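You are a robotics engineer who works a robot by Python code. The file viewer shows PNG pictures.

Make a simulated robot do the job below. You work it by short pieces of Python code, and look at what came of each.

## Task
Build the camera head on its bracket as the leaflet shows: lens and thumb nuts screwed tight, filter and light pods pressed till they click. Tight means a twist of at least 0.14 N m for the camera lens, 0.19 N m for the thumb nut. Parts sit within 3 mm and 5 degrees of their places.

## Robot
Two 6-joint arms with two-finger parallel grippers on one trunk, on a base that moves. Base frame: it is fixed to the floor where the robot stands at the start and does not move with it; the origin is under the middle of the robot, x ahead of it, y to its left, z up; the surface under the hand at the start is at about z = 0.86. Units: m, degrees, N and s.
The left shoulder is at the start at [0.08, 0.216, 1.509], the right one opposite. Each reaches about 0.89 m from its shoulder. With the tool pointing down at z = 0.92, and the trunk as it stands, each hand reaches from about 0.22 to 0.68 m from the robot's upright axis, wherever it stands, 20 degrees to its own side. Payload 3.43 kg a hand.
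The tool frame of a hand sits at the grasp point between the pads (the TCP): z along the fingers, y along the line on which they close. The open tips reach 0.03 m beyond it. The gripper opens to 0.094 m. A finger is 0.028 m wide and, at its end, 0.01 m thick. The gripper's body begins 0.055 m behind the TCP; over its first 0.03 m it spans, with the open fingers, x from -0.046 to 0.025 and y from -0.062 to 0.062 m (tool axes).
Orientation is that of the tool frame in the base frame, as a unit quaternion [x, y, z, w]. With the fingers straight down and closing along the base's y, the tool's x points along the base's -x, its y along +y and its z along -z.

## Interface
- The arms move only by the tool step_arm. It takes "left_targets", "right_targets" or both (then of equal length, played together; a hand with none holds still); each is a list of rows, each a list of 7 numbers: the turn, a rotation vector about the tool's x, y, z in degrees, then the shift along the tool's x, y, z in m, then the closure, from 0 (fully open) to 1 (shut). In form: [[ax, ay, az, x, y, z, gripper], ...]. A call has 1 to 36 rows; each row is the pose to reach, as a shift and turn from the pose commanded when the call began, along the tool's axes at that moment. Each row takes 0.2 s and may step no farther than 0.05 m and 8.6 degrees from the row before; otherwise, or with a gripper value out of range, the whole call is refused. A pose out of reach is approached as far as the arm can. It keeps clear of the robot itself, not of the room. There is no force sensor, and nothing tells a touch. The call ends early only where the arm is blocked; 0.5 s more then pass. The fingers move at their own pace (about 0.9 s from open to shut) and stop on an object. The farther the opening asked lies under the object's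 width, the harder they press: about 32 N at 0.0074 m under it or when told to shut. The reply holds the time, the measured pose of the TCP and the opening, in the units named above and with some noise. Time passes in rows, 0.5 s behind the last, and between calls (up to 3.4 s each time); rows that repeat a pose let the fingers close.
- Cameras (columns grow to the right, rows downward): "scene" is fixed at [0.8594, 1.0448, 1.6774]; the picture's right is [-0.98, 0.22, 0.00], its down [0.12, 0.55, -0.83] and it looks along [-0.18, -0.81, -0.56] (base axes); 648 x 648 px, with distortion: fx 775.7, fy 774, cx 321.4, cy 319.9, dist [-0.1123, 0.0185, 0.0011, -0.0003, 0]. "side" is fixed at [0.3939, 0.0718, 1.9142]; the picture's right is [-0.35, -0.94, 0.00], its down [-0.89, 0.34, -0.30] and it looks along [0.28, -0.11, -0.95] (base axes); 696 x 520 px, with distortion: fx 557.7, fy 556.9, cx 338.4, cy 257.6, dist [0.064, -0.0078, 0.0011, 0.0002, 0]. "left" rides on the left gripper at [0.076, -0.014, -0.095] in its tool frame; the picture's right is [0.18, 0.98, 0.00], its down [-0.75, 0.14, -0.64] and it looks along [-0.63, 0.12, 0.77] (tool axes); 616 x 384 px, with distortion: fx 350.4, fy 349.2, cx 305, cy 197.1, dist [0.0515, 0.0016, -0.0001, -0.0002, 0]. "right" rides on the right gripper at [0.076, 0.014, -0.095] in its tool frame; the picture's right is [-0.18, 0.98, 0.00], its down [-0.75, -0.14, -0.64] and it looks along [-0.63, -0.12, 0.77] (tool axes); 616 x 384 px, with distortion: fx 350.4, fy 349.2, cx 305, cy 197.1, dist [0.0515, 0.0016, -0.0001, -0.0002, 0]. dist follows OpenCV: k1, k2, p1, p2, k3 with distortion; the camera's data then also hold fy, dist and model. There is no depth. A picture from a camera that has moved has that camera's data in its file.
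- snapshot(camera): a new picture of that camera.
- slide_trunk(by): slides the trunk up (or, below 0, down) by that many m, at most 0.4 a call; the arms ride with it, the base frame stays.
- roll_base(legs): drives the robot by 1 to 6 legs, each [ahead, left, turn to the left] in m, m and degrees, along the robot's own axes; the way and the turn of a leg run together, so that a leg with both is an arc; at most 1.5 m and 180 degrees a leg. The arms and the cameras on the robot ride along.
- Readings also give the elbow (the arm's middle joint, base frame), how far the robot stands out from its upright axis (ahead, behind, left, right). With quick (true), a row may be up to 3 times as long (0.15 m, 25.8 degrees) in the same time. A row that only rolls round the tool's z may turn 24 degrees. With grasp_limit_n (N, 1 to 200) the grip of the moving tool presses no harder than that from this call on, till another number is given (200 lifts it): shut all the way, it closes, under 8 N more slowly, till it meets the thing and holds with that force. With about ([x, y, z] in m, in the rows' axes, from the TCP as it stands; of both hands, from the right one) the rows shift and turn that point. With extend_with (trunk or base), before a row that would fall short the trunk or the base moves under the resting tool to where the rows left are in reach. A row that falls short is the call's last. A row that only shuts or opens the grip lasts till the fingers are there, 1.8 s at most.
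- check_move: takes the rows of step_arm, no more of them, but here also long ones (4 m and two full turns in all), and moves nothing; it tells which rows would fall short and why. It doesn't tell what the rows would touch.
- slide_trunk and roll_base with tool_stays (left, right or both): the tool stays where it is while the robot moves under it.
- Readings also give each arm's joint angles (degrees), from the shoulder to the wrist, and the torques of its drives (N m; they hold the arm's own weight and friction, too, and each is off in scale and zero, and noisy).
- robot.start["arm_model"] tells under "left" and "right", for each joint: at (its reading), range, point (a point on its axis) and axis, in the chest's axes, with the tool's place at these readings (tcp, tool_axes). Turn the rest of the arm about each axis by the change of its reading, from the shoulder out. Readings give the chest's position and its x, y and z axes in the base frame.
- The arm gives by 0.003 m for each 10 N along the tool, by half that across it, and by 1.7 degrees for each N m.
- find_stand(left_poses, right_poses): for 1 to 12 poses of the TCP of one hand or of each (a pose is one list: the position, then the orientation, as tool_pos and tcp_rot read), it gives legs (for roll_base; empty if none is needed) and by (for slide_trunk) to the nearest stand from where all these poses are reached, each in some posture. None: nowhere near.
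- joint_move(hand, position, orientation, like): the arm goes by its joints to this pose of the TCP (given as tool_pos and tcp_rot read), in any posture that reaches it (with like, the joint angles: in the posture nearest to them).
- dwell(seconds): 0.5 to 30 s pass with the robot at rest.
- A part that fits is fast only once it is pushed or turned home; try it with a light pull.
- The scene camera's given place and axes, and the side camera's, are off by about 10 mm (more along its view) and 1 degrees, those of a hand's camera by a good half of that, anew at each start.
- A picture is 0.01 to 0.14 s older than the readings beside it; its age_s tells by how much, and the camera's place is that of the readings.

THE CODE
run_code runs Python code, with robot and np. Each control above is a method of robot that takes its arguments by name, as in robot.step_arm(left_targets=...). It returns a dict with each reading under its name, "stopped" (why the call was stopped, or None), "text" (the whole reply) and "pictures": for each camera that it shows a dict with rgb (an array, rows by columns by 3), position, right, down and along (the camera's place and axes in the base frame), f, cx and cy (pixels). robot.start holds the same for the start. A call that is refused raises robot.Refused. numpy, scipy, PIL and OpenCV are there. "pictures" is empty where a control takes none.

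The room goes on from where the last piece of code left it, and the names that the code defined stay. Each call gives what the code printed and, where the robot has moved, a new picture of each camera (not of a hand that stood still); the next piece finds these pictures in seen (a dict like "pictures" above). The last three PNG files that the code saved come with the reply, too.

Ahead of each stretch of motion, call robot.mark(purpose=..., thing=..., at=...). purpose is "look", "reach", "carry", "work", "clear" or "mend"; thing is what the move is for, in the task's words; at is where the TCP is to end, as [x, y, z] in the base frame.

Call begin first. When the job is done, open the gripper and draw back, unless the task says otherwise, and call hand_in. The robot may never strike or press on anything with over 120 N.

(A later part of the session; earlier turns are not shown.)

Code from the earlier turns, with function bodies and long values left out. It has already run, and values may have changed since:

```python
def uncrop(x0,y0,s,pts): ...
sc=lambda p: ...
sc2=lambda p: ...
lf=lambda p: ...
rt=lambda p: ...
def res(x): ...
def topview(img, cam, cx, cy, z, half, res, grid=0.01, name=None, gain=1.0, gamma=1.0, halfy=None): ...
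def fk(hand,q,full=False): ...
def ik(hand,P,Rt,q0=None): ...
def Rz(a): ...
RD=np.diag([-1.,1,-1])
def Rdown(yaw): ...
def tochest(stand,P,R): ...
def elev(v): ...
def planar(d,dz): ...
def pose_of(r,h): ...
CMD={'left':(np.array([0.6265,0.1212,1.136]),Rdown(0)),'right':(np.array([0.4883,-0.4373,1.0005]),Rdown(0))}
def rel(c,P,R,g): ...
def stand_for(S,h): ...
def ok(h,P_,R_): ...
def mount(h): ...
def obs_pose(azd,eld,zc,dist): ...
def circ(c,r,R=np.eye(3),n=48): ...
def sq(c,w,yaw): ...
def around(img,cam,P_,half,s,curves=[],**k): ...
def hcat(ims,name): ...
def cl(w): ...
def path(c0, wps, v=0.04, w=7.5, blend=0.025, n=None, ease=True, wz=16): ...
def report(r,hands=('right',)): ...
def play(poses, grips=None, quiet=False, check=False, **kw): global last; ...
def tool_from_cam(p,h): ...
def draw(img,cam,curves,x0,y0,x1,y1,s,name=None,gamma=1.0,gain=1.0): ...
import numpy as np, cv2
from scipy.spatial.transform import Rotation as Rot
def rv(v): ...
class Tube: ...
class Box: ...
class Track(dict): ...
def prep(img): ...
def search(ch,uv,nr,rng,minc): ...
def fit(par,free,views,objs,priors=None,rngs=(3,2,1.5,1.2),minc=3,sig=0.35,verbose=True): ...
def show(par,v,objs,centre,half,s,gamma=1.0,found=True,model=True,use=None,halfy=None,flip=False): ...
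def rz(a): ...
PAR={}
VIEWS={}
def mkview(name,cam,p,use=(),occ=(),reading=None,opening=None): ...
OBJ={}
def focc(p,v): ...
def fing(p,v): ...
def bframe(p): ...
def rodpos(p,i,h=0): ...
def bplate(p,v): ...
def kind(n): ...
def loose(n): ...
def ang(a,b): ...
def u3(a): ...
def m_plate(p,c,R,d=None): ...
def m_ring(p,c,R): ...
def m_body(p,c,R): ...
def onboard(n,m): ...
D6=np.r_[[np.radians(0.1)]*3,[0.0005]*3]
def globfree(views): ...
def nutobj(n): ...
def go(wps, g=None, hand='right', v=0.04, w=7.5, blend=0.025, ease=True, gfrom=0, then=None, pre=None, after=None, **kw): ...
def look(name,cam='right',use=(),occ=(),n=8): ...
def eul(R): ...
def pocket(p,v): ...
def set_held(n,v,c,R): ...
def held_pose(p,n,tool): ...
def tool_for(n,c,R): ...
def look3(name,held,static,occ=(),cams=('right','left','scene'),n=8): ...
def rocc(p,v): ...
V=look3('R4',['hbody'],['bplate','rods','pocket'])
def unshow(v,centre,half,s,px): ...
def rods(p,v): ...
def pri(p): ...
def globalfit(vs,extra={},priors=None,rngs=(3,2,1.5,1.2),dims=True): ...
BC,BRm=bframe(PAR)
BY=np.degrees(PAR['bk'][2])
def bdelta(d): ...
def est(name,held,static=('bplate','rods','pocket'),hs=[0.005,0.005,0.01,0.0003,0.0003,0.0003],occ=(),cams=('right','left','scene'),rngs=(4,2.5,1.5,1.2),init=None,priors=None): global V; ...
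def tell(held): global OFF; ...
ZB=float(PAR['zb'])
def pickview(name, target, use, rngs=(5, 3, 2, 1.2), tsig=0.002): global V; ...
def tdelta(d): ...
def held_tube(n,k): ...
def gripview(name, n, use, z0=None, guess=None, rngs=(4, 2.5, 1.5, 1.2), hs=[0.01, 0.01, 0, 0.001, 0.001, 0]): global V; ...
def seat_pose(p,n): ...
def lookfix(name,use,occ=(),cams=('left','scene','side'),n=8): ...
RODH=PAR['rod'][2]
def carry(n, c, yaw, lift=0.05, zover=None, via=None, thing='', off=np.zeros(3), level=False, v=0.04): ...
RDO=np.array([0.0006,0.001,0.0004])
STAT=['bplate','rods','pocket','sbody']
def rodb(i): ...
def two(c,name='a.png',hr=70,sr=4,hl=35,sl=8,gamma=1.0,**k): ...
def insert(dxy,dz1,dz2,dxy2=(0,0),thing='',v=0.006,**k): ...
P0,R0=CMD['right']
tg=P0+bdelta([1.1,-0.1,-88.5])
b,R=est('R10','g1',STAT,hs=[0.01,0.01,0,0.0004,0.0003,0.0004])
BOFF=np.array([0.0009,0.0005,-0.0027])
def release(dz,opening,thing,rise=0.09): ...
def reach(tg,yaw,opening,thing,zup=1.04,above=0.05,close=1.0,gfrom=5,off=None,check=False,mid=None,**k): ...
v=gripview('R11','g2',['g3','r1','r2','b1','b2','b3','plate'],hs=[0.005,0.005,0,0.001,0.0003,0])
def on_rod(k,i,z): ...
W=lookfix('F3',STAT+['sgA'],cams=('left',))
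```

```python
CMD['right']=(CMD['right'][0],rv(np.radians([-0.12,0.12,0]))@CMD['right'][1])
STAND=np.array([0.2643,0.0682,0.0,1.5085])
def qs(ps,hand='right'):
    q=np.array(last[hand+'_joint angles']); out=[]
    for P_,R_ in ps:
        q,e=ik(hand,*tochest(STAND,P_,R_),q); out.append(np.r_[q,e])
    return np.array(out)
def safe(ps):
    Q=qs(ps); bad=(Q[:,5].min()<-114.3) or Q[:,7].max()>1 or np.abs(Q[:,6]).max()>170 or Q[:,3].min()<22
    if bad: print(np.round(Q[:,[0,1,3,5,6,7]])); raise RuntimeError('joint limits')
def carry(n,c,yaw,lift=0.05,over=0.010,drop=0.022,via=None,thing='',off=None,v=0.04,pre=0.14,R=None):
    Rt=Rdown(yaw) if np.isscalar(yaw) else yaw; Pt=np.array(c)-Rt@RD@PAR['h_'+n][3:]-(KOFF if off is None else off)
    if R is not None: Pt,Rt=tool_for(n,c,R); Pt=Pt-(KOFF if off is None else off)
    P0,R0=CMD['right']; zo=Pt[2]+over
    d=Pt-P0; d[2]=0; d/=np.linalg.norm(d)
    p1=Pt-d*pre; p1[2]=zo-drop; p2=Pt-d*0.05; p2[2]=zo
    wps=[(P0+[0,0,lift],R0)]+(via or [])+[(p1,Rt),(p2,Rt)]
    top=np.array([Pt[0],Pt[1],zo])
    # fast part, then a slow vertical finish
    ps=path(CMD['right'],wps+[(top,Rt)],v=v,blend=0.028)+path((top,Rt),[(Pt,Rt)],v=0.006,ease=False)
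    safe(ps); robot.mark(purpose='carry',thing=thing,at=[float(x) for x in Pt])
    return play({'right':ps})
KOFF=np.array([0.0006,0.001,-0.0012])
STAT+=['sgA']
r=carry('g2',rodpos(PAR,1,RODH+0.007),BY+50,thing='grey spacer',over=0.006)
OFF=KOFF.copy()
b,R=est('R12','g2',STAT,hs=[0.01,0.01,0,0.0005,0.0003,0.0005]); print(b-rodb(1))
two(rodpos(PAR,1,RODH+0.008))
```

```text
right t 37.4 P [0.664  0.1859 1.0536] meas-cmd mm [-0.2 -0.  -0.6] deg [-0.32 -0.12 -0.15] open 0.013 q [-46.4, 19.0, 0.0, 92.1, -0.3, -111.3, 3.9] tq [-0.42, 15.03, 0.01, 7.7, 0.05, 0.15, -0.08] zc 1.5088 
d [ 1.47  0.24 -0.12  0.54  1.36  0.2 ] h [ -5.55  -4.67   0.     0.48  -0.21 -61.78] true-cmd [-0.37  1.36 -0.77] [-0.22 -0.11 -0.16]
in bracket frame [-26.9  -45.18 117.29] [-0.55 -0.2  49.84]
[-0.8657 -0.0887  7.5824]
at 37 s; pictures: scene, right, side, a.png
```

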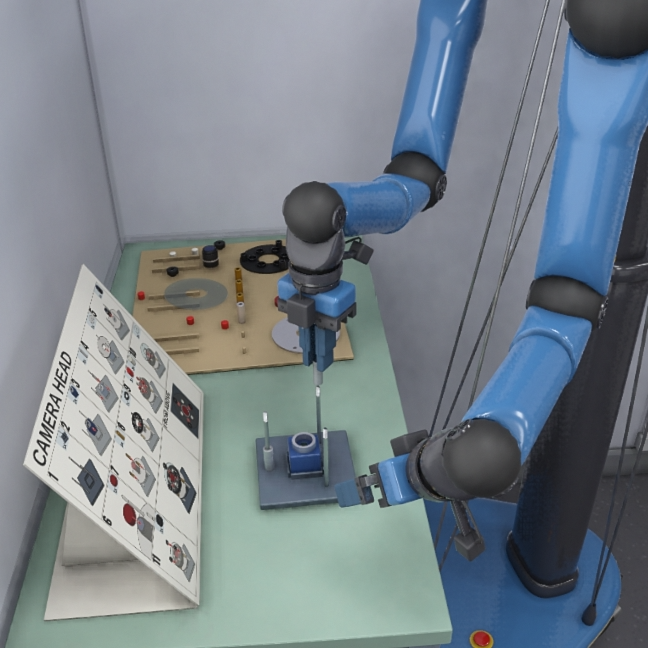

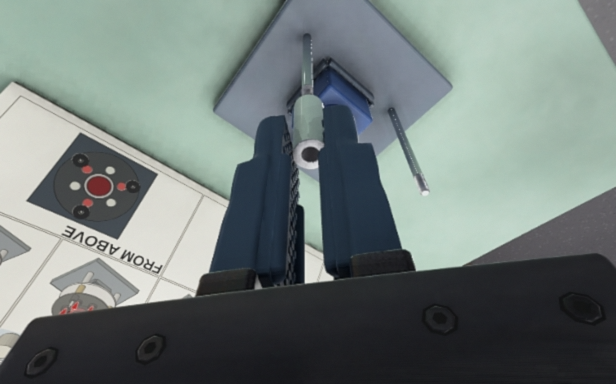

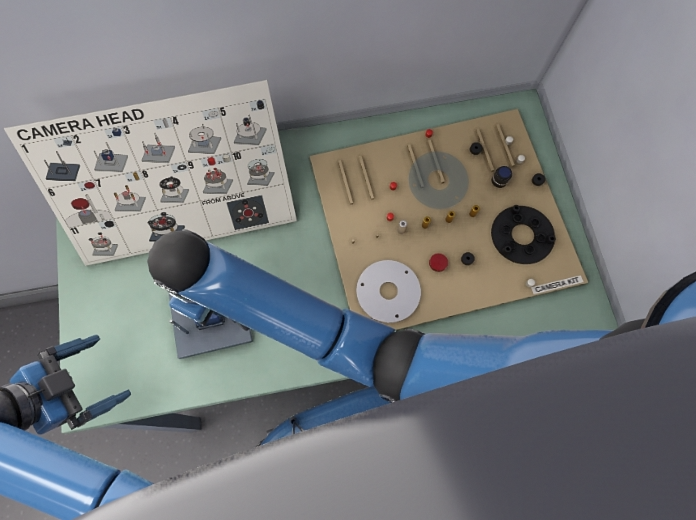

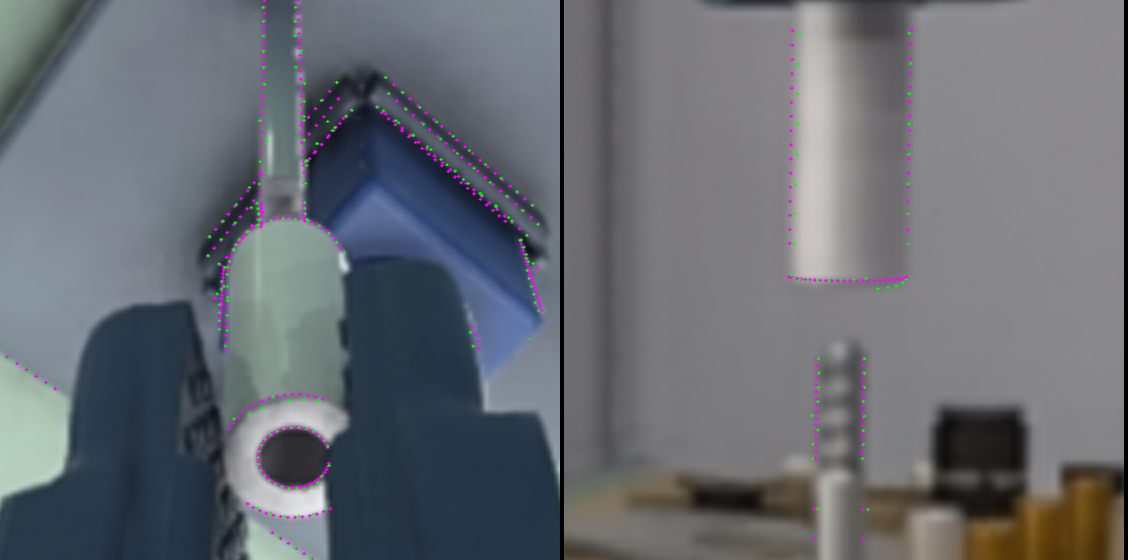

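```python
def slide_on(n,i,b,seat,name,thing,depth=14,gap=1.0):
    e=b-rodb(i)
    insert((-e[0],-e[1]),-2,-(e[2]+depth),thing=thing,quiet=True)
    h0=PAR['h_'+n].copy()
    b,R=est(name,n,STAT,hs=[0.01,0.01,0,0.0004,0.0003,0.0006]); e=b-rodb(i); print('to rod',e)
    two(rodpos(PAR,i,RODH-0.005),'b.png',sr=3,sl=6)
    if e[2]>-depth+3 or np.hypot(*e[:2])>1.6 or abs(PAR['h_'+n][5]-h0[5])>0.001: print('NOT ENTERED?'); return False
    mid=e[:2]+R[:2,2]*PAR['dim_'+n[0]][2]*500
    P0,R0=CMD['right']; tg=P0+bdelta([-mid[0],-mid[1],-(b[2]-seat-gap)])
    robot.mark(purpose='carry',thing=thing,at=[float(x) for x in tg])
    go([(P0+bdelta([-mid[0],-mid[1],-10]),R0),(tg,R0)],v=0.016,blend=0.004)
    b,R=est(name+'b',n,STAT,hs=[0.01,0.01,0,0.0004,0.0003,0.0004]); print('to rod',(b-rodb(i))[:2],'above seat',b[2]-seat)
    two(rodpos(PAR,i,seat/1000+0.02),'a.png',hr=90,sr=2.4,hl=45,sl=4.8); return b
b=slide_on('g2',1,b,0,'R13','grey spacer')
```

```text
d [1.32 0.02 0.25 0.7  1.68 0.29] h [ -6.21  -4.93   0.     0.47  -0.22 -61.79] true-cmd [ 0.19  1.62 -1.07] [-0.21 -0.12 -0.17]
in bracket frame [-25.49 -44.75  95.4 ] [-0.59 -0.23 49.83]
to rod [  0.5468   0.3394 -14.3107]
right t 41.1 P [0.6646 0.1863 0.9365] meas-cmd mm [-0.1  0.8 -1.7] deg [-0.32 -0.12 -0.15] open 0.013 q [-46.2, 17.5, 0.0, 73.5, -0.3, -91.0, 3.8] tq [-0.78, 15.18, 0.31, 7.12, -0.08, -0.05, 0.0] zc 1.5088 
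d [-0.6  -0.38 -1.    1.19  0.91  0.98] h [ -9.23  -6.16   0.     0.91  -0.25 -62.01] true-cmd [-0.16  1.14 -0.21] [-0.28 -0.14 -0.26]
in bracket frame [-25.78 -45.45   1.63] [-0.83 -0.27 49.74]
to rod [ 0.2581 -0.3623] above seat 1.63404695356828
at 41 s; pictures: scene, right, side, b.png, a.png
```

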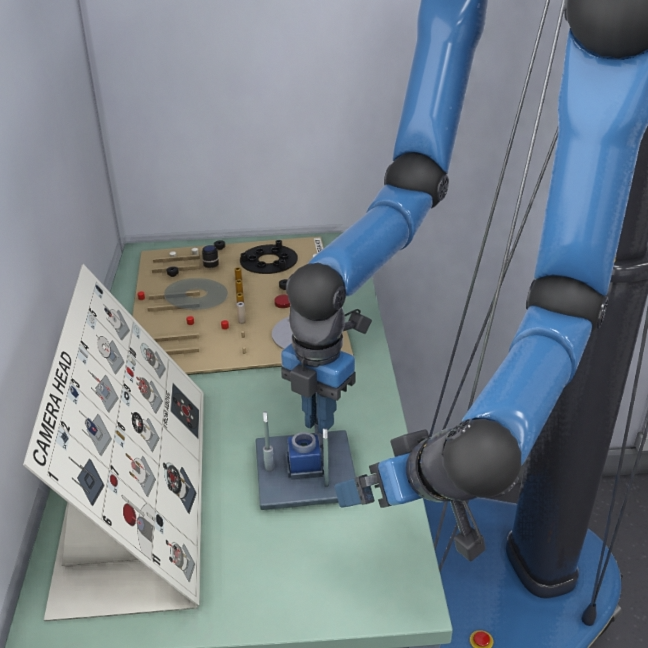

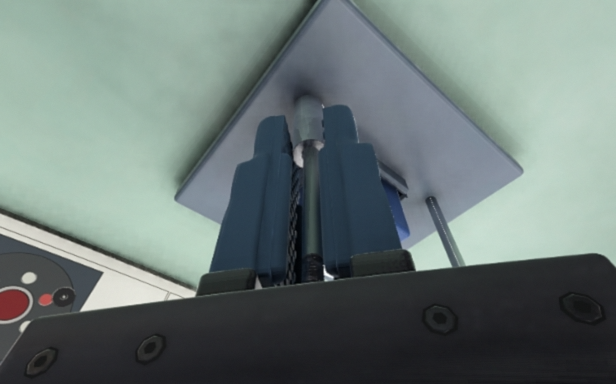

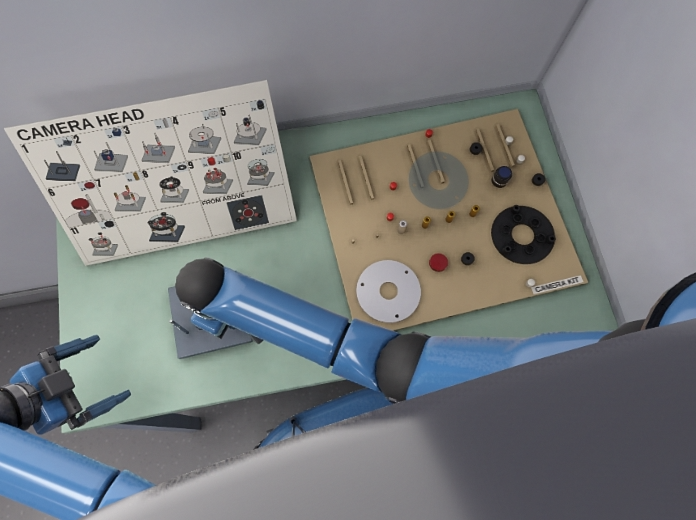

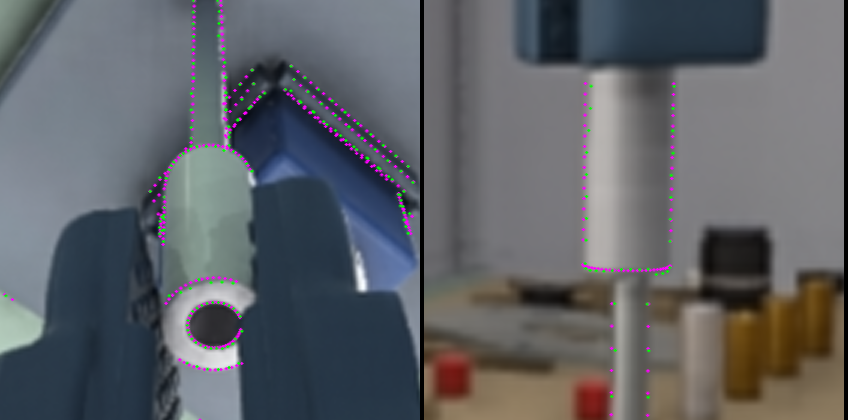

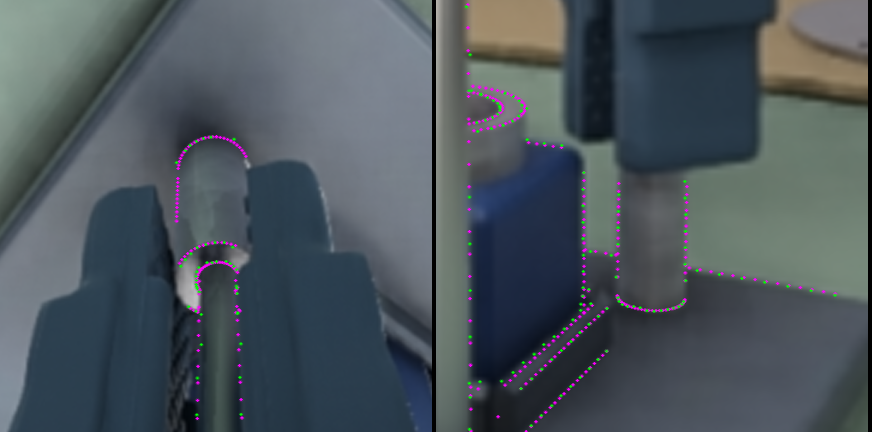

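```python
release(-1.2,0.022,'grey spacer'); STAT+=['sgB']
BOFF=np.array([0.0004,0.001,-0.0005])
r=reach([*PAR['xy_g3'],ZB+0.0585],-6.5,0.030,'grey spacer',zup=1.03)
held_tube('g3','g')
v=gripview('R14','g3',['r1','r2','b1','b2','b3','filt'],hs=[0.005,0.005,0,0.001,0.0003,0])
r=carry('g3',rodpos(PAR,2,RODH+0.007),BY+10,thing='grey spacer',over=0.006,pre=0.22)
OFF=KOFF.copy()
b,R=est('R15','g3',STAT,hs=[0.01,0.01,0,0.0005,0.0003,0.0005]); print(b-rodb(2))
two(rodpos(PAR,2,RODH+0.008),sr=3,sl=6)
```

```text
right t 46.0 P [ 0.7252 -0.1817  0.9249] meas-cmd mm [ 0.6 -2.  -3.3] deg [0.13 0.22 0.08] open 0.013 q [5.0, 4.3, 0.0, 88.8, 0.1, -93.3, 1.5] tq [-0.5, 10.66, -0.36, 7.69, 0.06, 0.02, -0.16] zc 1.5088 
d [-3.52  3.58 -2.71  1.    1.08  0.54] true-cmd [ 1.29 -0.46 -2.8 ] [-0.05  0.4  -0.16] h [  4.8   -0.61   0.     0.21   0.28 -56.21] [('hg3', 50, 0.19), ('r2', 22, 0.3), ('b1', 63, 0.39), ('b2', 61, 0.34), ('b3', 15, 0.08)]
right t 49.7 P [0.6769 0.2767 1.0467] meas-cmd mm [ 0.8  1.4 -1.8] deg [-0.22 -0.23 -0.19] open 0.013 q [-52.1, 31.6, 0.0, 70.9, -0.3, -102.5, 49.6] tq [-1.13, 18.81, 0.45, 7.84, -0.08, 0.18, -0.05] zc 1.5088 
d [-1.74 -1.72  0.68  0.33  2.03  0.53] h [ 17.86 -10.25   0.     0.56   0.73 -56.13] true-cmd [ 0.16  3.15 -1.62] [-0.33 -0.32 -0.16]
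in bracket frame [-26.11  47.39 116.37] [ 0.68 -0.9   9.84]
[-0.0797  2.2971  6.6615]
at 50 s; pictures: scene, right, side, a.png
```

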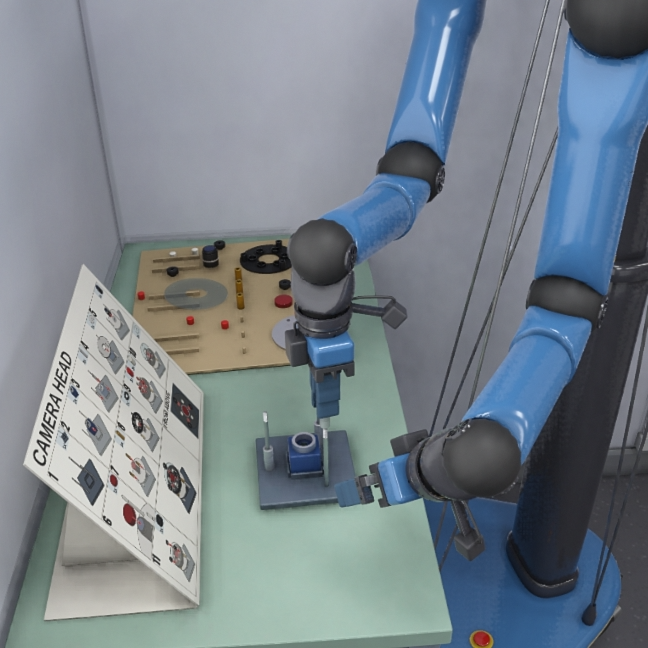

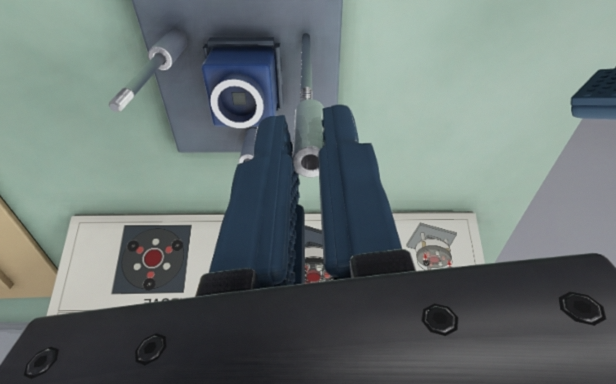

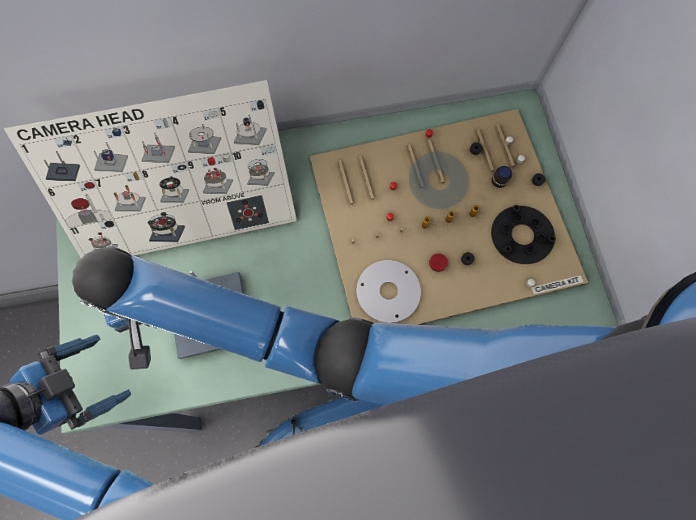

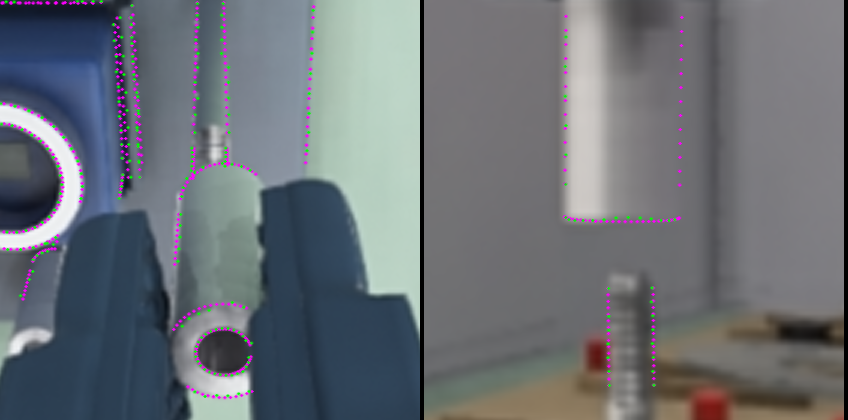

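```python
def est(name,held,static=None,hs=[0.003,0.01,0,0.0004,0.00015,0.0004],occ=(),cams=('right','left','scene'),rngs=(4,2.5,1.5,1.2),init=None,priors=None,round_=True,reuse=False):
    global V
    if not reuse:
        V=look3(name,['h'+held],list(STAT if static is None else static),occ,cams)
        P_,R_=V[0]['meas']; PAR['d_'+name]=np.r_[np.zeros(3),(CMD['right'][0]+OFF-P_)*0.5+0.5*RDO] if init is None else np.array(init,float)
    hm=PAR['h_'+held].copy(); hs=np.array(hs,float)
    if round_: hm[0]=0; hm[4]=0.00005; hs[0]=0.003; hs[4]=0.00012
    sd,st=fit(PAR,{'d_'+name:(np.r_[0,0,0,RDO],D6*1.5),'h_'+held:(hm,hs)},V,OBJ,rngs=rngs,priors=priors)
    return tell(held)
RDO=np.array([0.0007,0.0013,0.0006])
b,R=est('R15','g3',hs=[0.01,0.01,0,0.0005,0.0003,0.0005],reuse=True,rngs=(1.5,1.2)); print(b-rodb(2))
b=slide_on('g3',2,b,0,'R16','grey spacer',gap=2.0)
```

```text
d [-2.34 -0.94 -0.17  0.47  2.15  0.54] h [  1.23  -8.79   0.     0.48   0.04 -56.14] true-cmd [ 0.3   3.27 -1.61] [-0.36 -0.28 -0.21]
in bracket frame [-25.99  46.8  116.38] [-0.3  -0.77  9.8 ]
[0.0414 1.7109 6.6672]
d [-2.04 -1.77  0.06  1.19  1.17  0.15] h [  1.32  -4.15   0.     0.35   0.05 -56.27] true-cmd [-0.03  2.3   0.5 ] [-0.24 -0.32 -0.14]
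in bracket frame [-26.34  44.19  97.68] [-0.18 -0.54  9.86]
to rod [ -0.3049  -0.9042 -12.028 ]
right t 52.9 P [0.6762 0.275  0.9311] meas-cmd mm [-0.3  0.6 -1. ] deg [ 0.35 -0.11 -0.19] open 0.0129 q [-51.8, 33.2, 0.0, 47.2, 0.0, -80.2, 49.3] tq [0.78, 16.63, -0.27, 6.38, -0.43, -0.45, -0.04] zc 1.5085 
d [-6.05  0.38 -0.25  0.58  1.47  0.44] h [  0.69  -4.33   0.     0.61   0.02 -55.92] true-cmd [-0.29  1.72 -0.79] [-0.1  -0.13 -0.16]
in bracket frame [-25.97  44.59   1.06] [-0.06 -0.38  9.84]
to rod [ 0.0681 -0.5043] above seat 1.0612376122562939
at 53 s; pictures: scene, right, side, b.png, a.png
```

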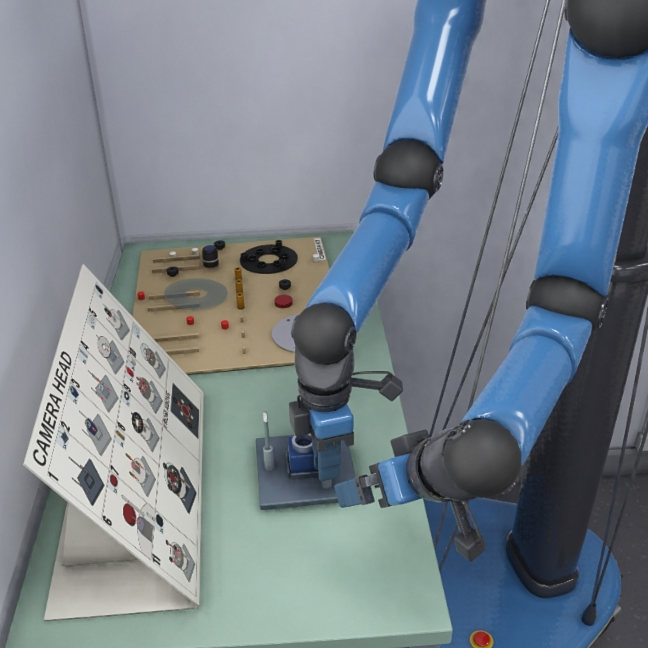

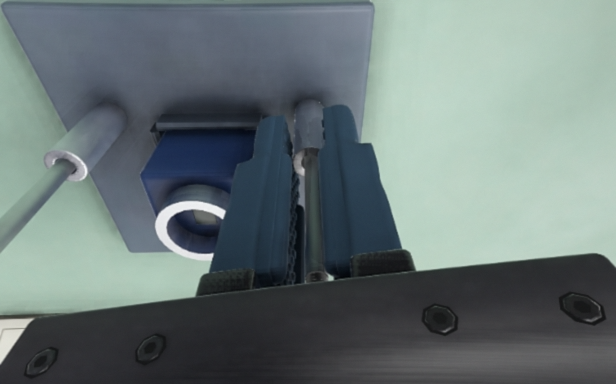

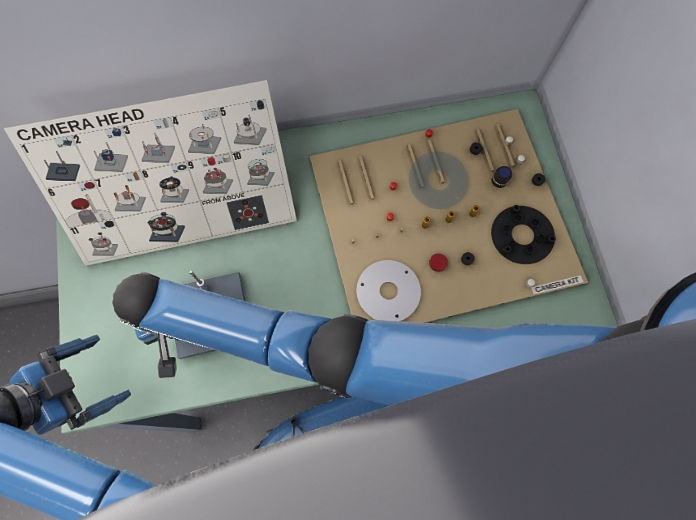

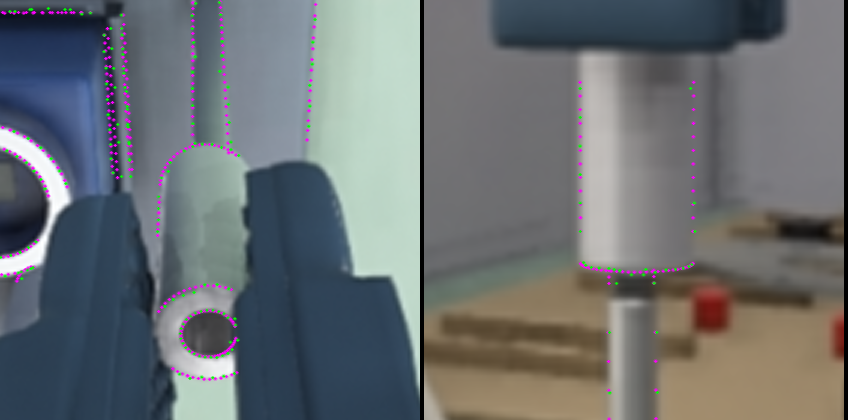

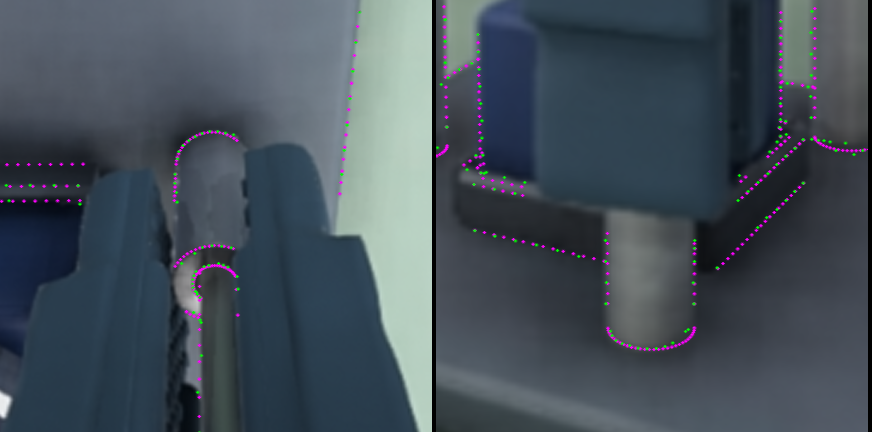

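```python
release(-0.5,0.0185,'grey spacer'); STAT+=['sgC']
print(PAR['p_plate'],PAR['dim_plate'])
phi=np.degrees(PAR['p_plate'][2])+180; yawp=phi+90-360; print(phi,yawp)
BOFF=np.array([0.0006,0.0006,-0.0012])
tg=np.array([*PAR['p_plate'][:2],ZB+0.03+0.011])+0.0365*u3(np.radians(phi))
r=reach(tg,yawp,0.063,'plate',zup=1.03,above=0.04,close=None)
v=pickview('R17','plate',['plate','filt','n1','b1','b2','b3','r1'],tsig=0.0005)
W=lookfix('F4',STAT,cams=('left','scene','side'))
bk0=PAR['bk'].copy(); sd,st=fit(PAR,{'bk':[0.001,0.001,0.01]},W,OBJ,rngs=(1.5,1.2)); print('bracket shift',(PAR['bk']-bk0)*1000,sd); PAR['bk']=bk0
hcat([show(PAR,v,OBJ,(350,130),190,2.4,halfy=130),show(PAR,W[0],OBJ,BC+[0,0,0.05],80,3.9,flip=True,found=False)],'a.png')
```

```text
[ 0.6189 -0.1082  0.9717] [0.0621 0.0176 0.0037 0.0034]
235.67344706369317 -34.326552936306825
right t 58.3 P [ 0.5974 -0.1377  0.9106] meas-cmd mm [-0.3  1.3 -0.8] deg [ 0.04 -0.25  0.14] open 0.0628 q [-2.3, -16.1, 0.0, 106.7, 0.0, -90.3, 36.5] tq [-0.51, 2.58, 0.28, 6.65, -0.08, 0.06, -0.02] zc 1.5085 
d [-0.56  2.52  0.42  0.34  0.05  0.23] true-cmd [-0.3   1.51  0.04] [-0.01 -0.15  0.17] target [ 0.6189 -0.1083  0.971 ] in hand [  1.34  36.12 -42.29]
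[('plate', 124, np.float64(0.18)), ('filt', 21, np.float64(0.12))]
bracket shift [-0.0018 -0.1357  1.1414] {'bk': array([0.    , 0.0001, 0.0007])}
at 58 s; pictures: scene, right, side, a.png
```

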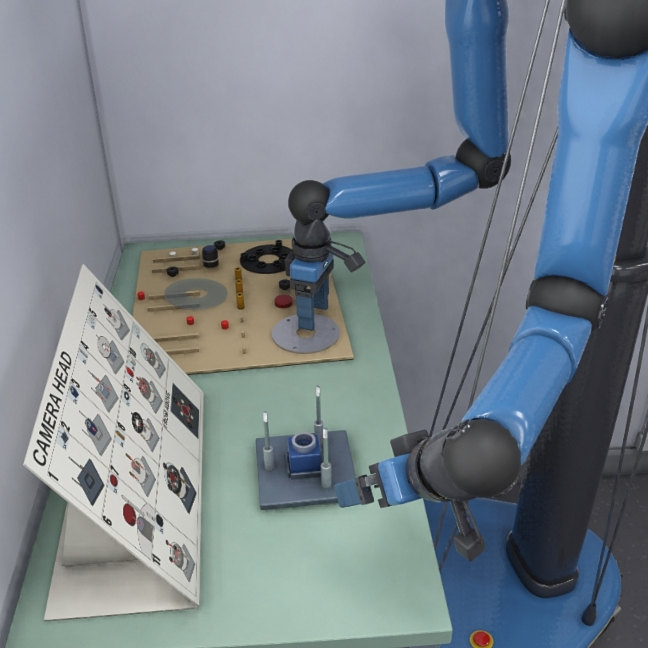

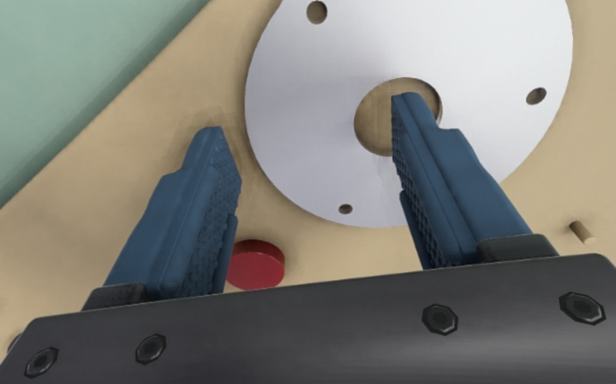

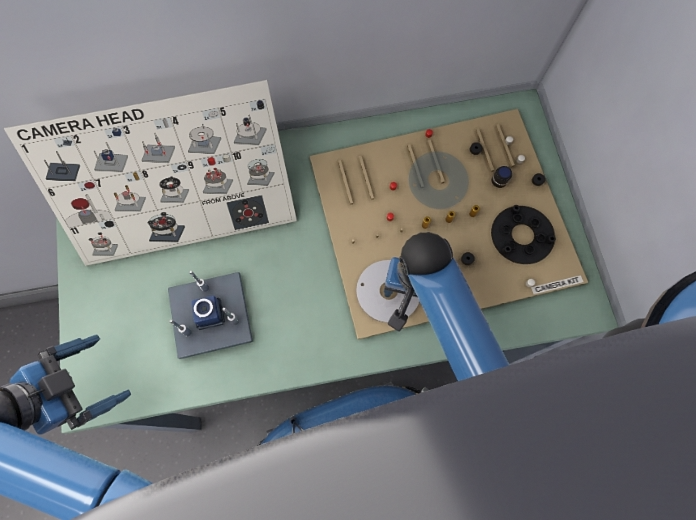

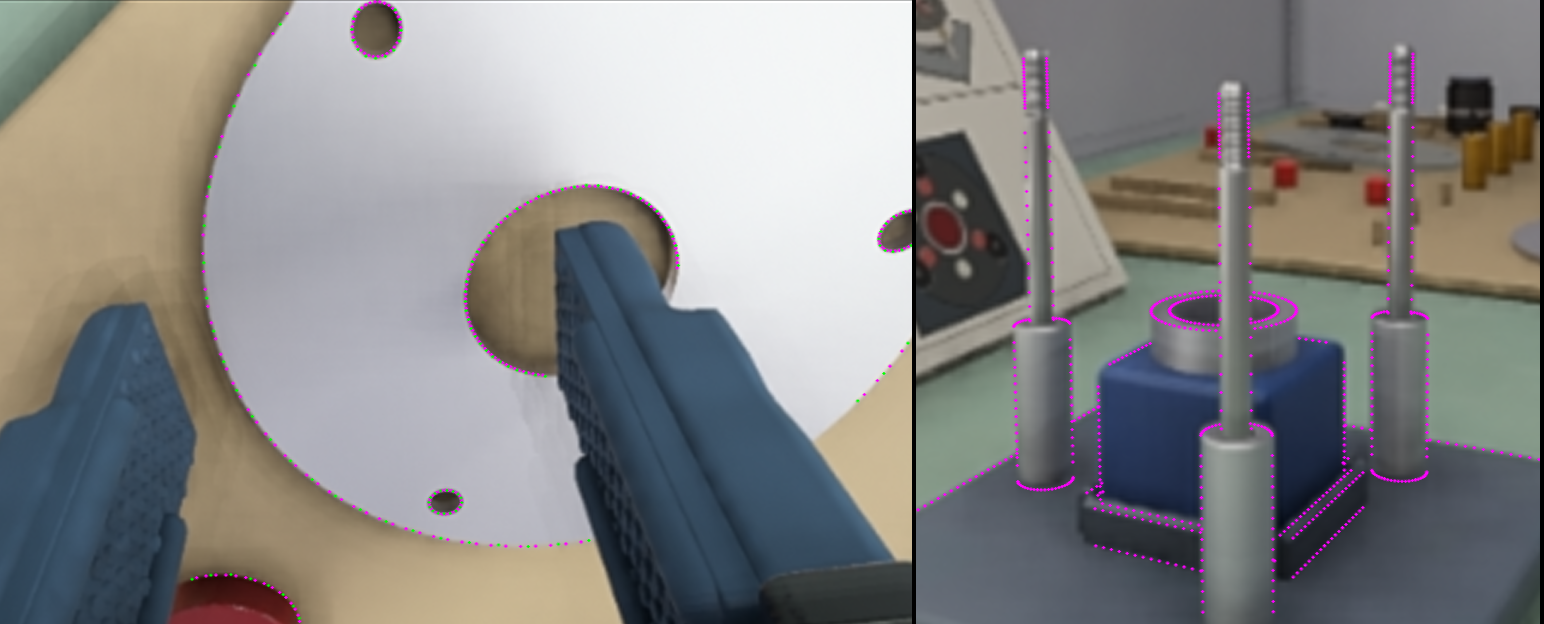

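```python
P0,R0=CMD['right']; tg=P0+tdelta([1.3,-0.4,-13.0])
robot.mark(purpose='reach',thing='plate',at=list(tg))
r=go([(P0+tdelta([1.3,-0.4,-4]),R0),(tg,R0)],v=0.005,blend=0.002,then=1.0)
OBJ['hplate']=lambda p,v:m_plate(p,*held_pose(p,'plate',VIEWS[v['via']]['tool'](p)))
v=gripview('R18','plate',['filt','n1','b1','b2','r1'],guess=[0,0,PAR['p_plate'][2]-np.radians(yawp),0,0.0365,-0.030],hs=[0.005,0.005,0.02,0.001,0.001,0],rngs=(5,3,2,1.2))
hcat([show(PAR,v,OBJ,(380,150),235,2.4,halfy=150)],'a.png')
```

```text
right t 64.8 P [ 0.5982 -0.14    0.8981] meas-cmd mm [-0.4  0.  -0.3] deg [-0.03 -0.11  0.14] open 0.0491 q [-1.9, -15.7, 0.0, 104.0, -0.1, -88.2, 36.1] tq [-0.28, 3.48, 0.21, 7.0, 0.16, -0.16, -0.11] zc 1.5085 
d [ 0.42 -0.24  0.1   0.01  0.19  0.67] true-cmd [-0.29  0.49  0.16] [-0.04 -0.16  0.16] h [   0.96    0.27 1569.69   -0.59   36.85  -29.41] [('hplate', 115, 0.13), ('filt', 11, 0.08)]
at 67 s; pictures: scene, right, side, a.png
```

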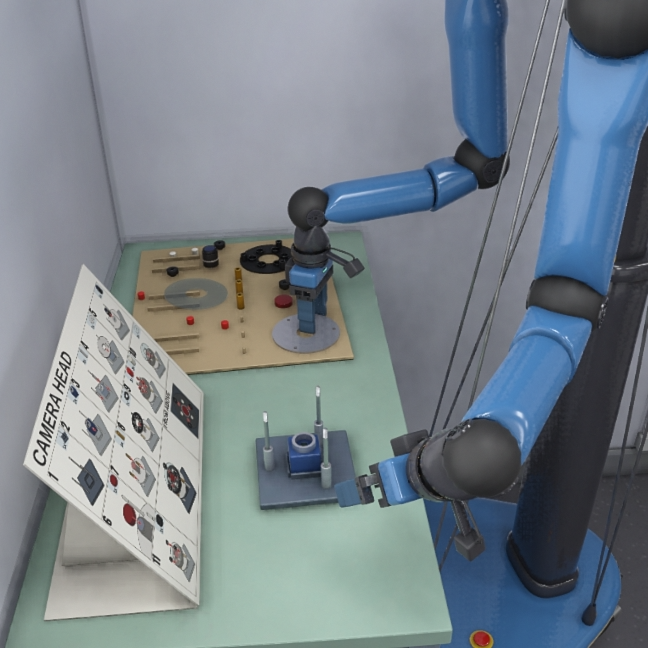

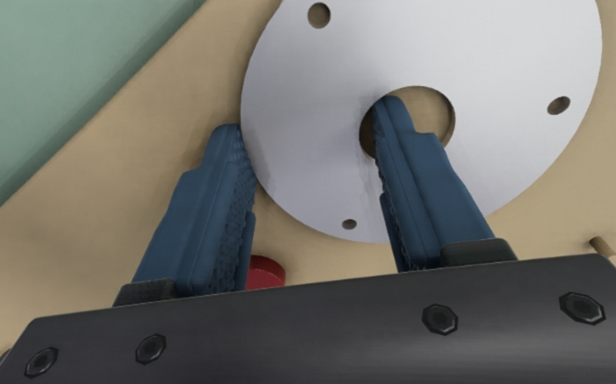

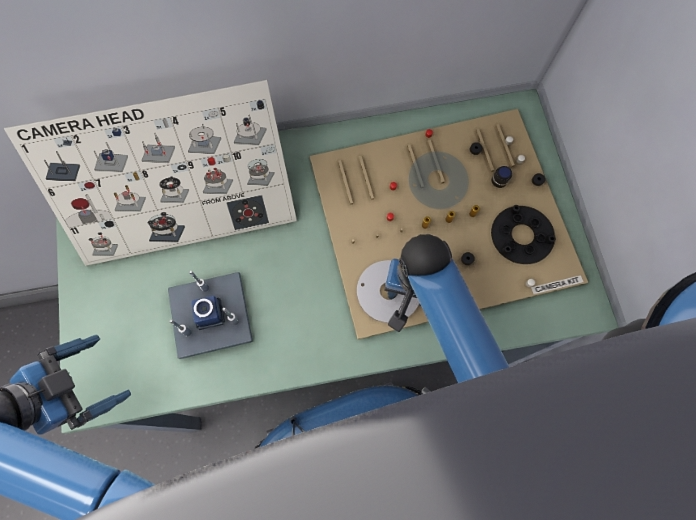

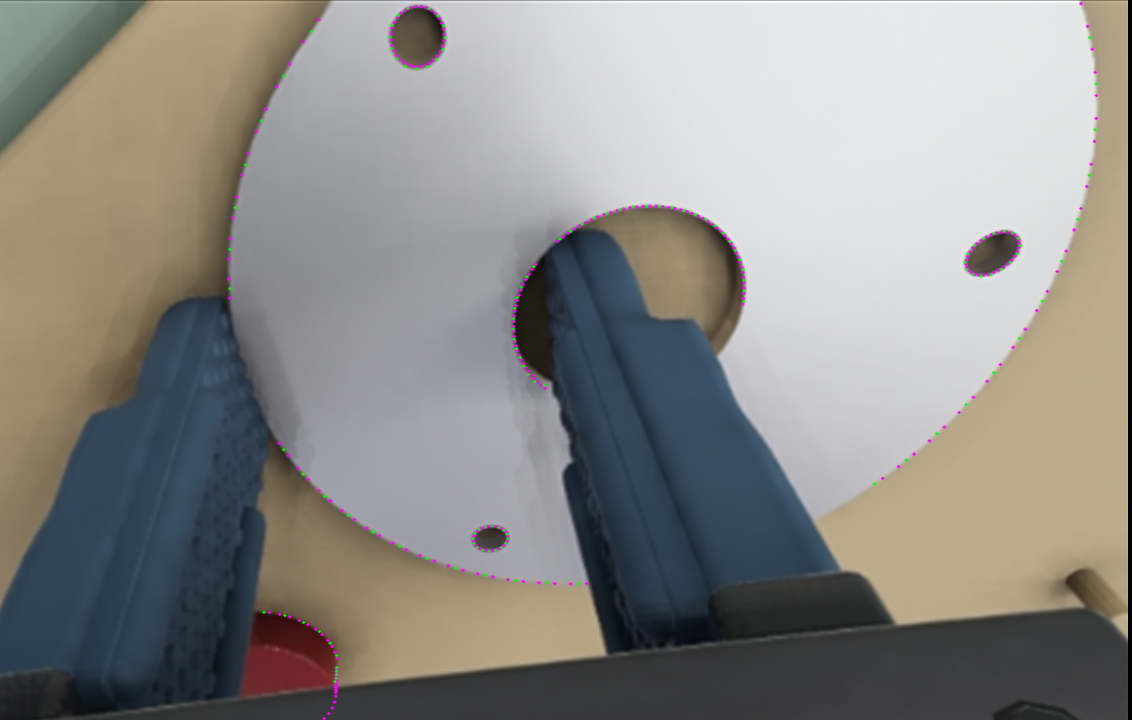

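```python
def carry2(n,c,R,vias,thing,over=0.006,v=0.03,off=None,check=False):
    Pt,Rt=tool_for(n,c,R); Pt=Pt-(KOFF if off is None else off); P0,R0=CMD['right']
    rv_=Rot.from_matrix(R0.T@Rt).as_rotvec()
    wps=[(p,R0@rv(rv_*f)) for p,f in vias]; top=Pt+[0,0,over]
    ps=path(CMD['right'],wps+[(top,Rt)],v=v,w=6.5,blend=0.03)+path((top,Rt),[(Pt,Rt)],v=0.004,ease=False)
    safe(ps); print('to',Pt,eul(Rt@RD),len(ps))
    if check: return play({'right':ps},check=True)
    robot.mark(purpose='carry',thing=thing,at=[float(x) for x in Pt])
    return play({'right':ps})
def inhand(name,n,hs=[0.03,0.03,0.02,0.001,0.001,0.001],rngs=(5,3,2,1.2)):
    global V
    v=look(name,use=['h'+n]); v['via']=name; V=[v]; h0=PAR['h_'+n].copy()
    sd,st=fit(PAR,{'h_'+n:hs},[v],OBJ,rngs=rngs); print('h',np.round(PAR['h_'+n]*1000,2),'change',np.round((PAR['h_'+n]-h0)*1000,2),st[0][2:]); return PAR['h_'+n]-h0
P0,R0=CMD['right']
robot.mark(purpose='carry',thing='plate',at=[0.711,0.195,1.022])
r=go([(P0+[0,0,0.022],R0)],v=0.012)
dh=inhand('R19','plate')
if np.abs(dh[:3]).max()<0.035 and np.abs(dh[3:]).max()<0.0025:
    r=carry2('plate',BC+[0,0,RODH+0.008],BRm@Rz(120),[(P0+[0,0,0.05],0),([0.68,0.02,1.028],0.7),([0.70,0.13,1.03],1)],'plate')
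    OFF=KOFF.copy()
    b,R=est('R20','plate',hs=[0.02,0.02,0.01,0.0005,0.0005,0.0005],round_=False)
    hcat([show(PAR,V[0],OBJ,(380,150),235,1.8,halfy=150),show(PAR,V[1],OBJ,BC+[0,0,0.1],90,3,flip=True)],'a.png')
```

```text
right t 68.7 P [ 0.5986 -0.1399  0.9206] meas-cmd mm [0.  0.1 0.2] deg [-0.14 -0.08  0.25] open 0.0492 q [-2.0, -16.0, 0.0, 108.2, -0.2, -92.1, 36.1] tq [-0.81, 4.63, -0.45, 7.47, 0.06, 0.15, 0.01] zc 1.5084 
h [   1.16   -0.21 1569.28   -0.6    36.91  -29.4 ] change [ 0.21 -0.48 -0.41 -0.01  0.06  0.  ] (110, np.float64(0.14635982091981242))
to [0.7111 0.1938 1.0227] [-0.0502 -0.0346 22.687 ] 18
right t 75.7 P [0.7101 0.1923 1.0211] meas-cmd mm [-1.  -1.5 -1.6] deg [-0.17 -0.11  0.16] open 0.049 q [-43.1, 24.1, 0.0, 78.5, -0.2, -102.6, 20.2] tq [-0.44, 17.0, -0.37, 8.06, 0.09, 0.02, -0.11] zc 1.5084 
d [-0.55 -0.24 -0.83  1.19  2.01  0.28] h [   0.49    0.88 1570.06   -0.62   36.87  -29.38] true-cmd [-0.66  0.98 -1.2 ] [-0.17 -0.14  0.06]
in bracket frame [ -1.2   -0.32 117.6 ] [ -0.05   0.28 120.11]
at 82 s; pictures: scene, right, side, a.png
```

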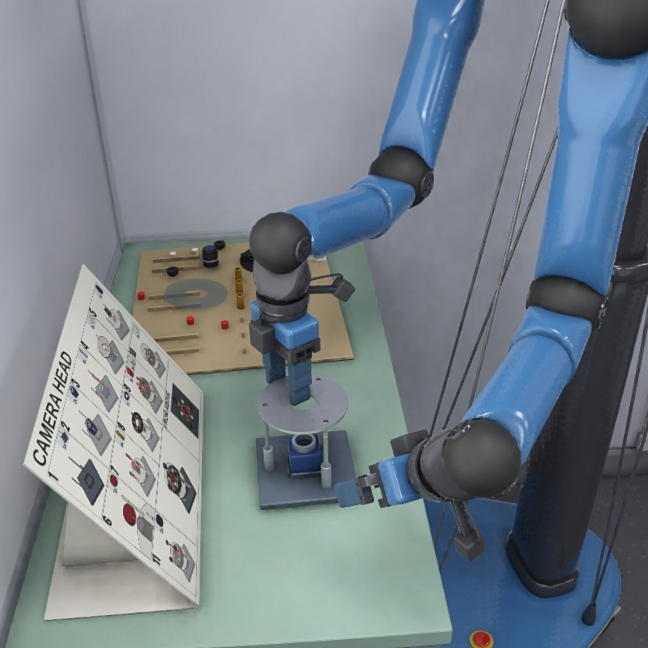

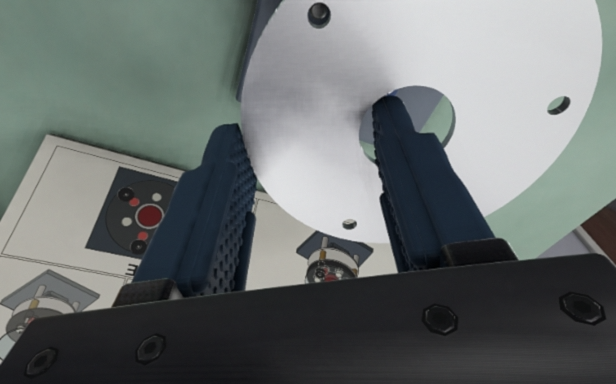

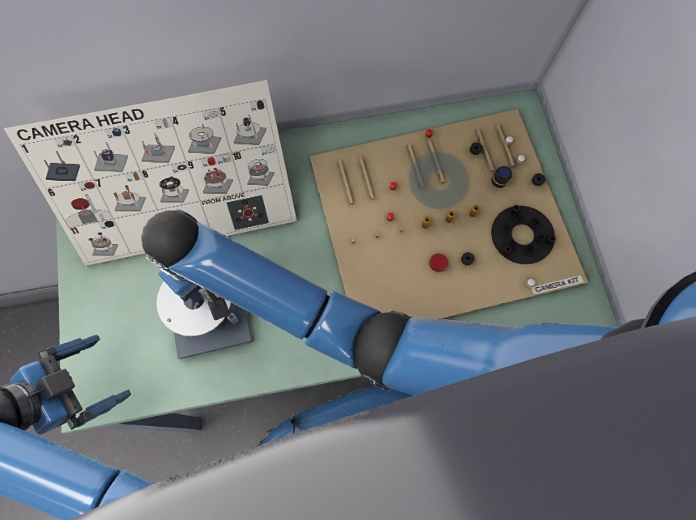

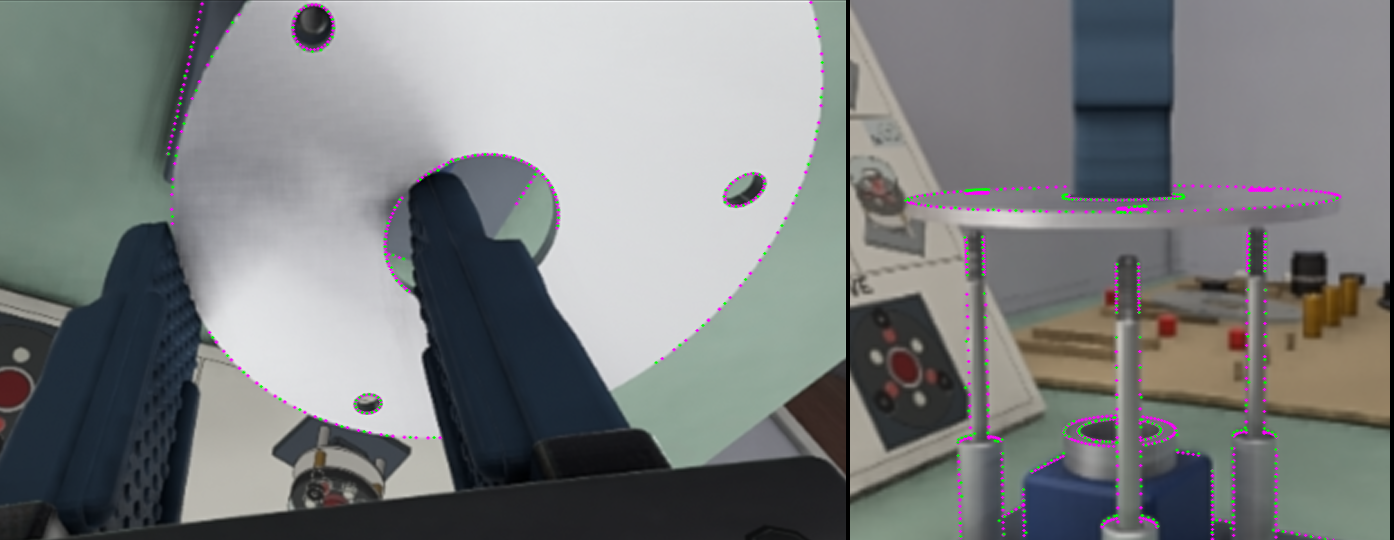

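```python
r=insert((1.2,0.3),-2,-16,thing='plate',v=0.004)
b,R=est('R21','plate',hs=[0.02,0.02,0.01,0.0005,0.0005,0.0005],round_=False)
hcat([show(PAR,V[0],OBJ,(380,150),235,1.8,halfy=150),show(PAR,V[1],OBJ,BC+[0,0,0.1],90,3,flip=True)],'a.png')
```

```text
right t 84.1 P [0.7114 0.1944 1.0066] meas-cmd mm [-0.9  0.5 -0.1] deg [-0.17 -0.11  0.16] open 0.049 q [-42.9, 24.2, 0.0, 75.7, -0.2, -99.9, 20.1] tq [-0.25, 17.92, -0.29, 8.1, -0.01, 0.1, -0.09] zc 1.5084 
d [ 2.36 -0.38 -1.24  1.53  1.53  0.52] h [  -0.66    1.55 1569.05   -0.62   36.93  -29.4 ] true-cmd [0.09 0.98 0.13] [-0.03 -0.14  0.05]
in bracket frame [  0.72   0.2  102.99] [ -0.12   0.21 120.03]
at 90 s; pictures: scene, right, side, a.png
```

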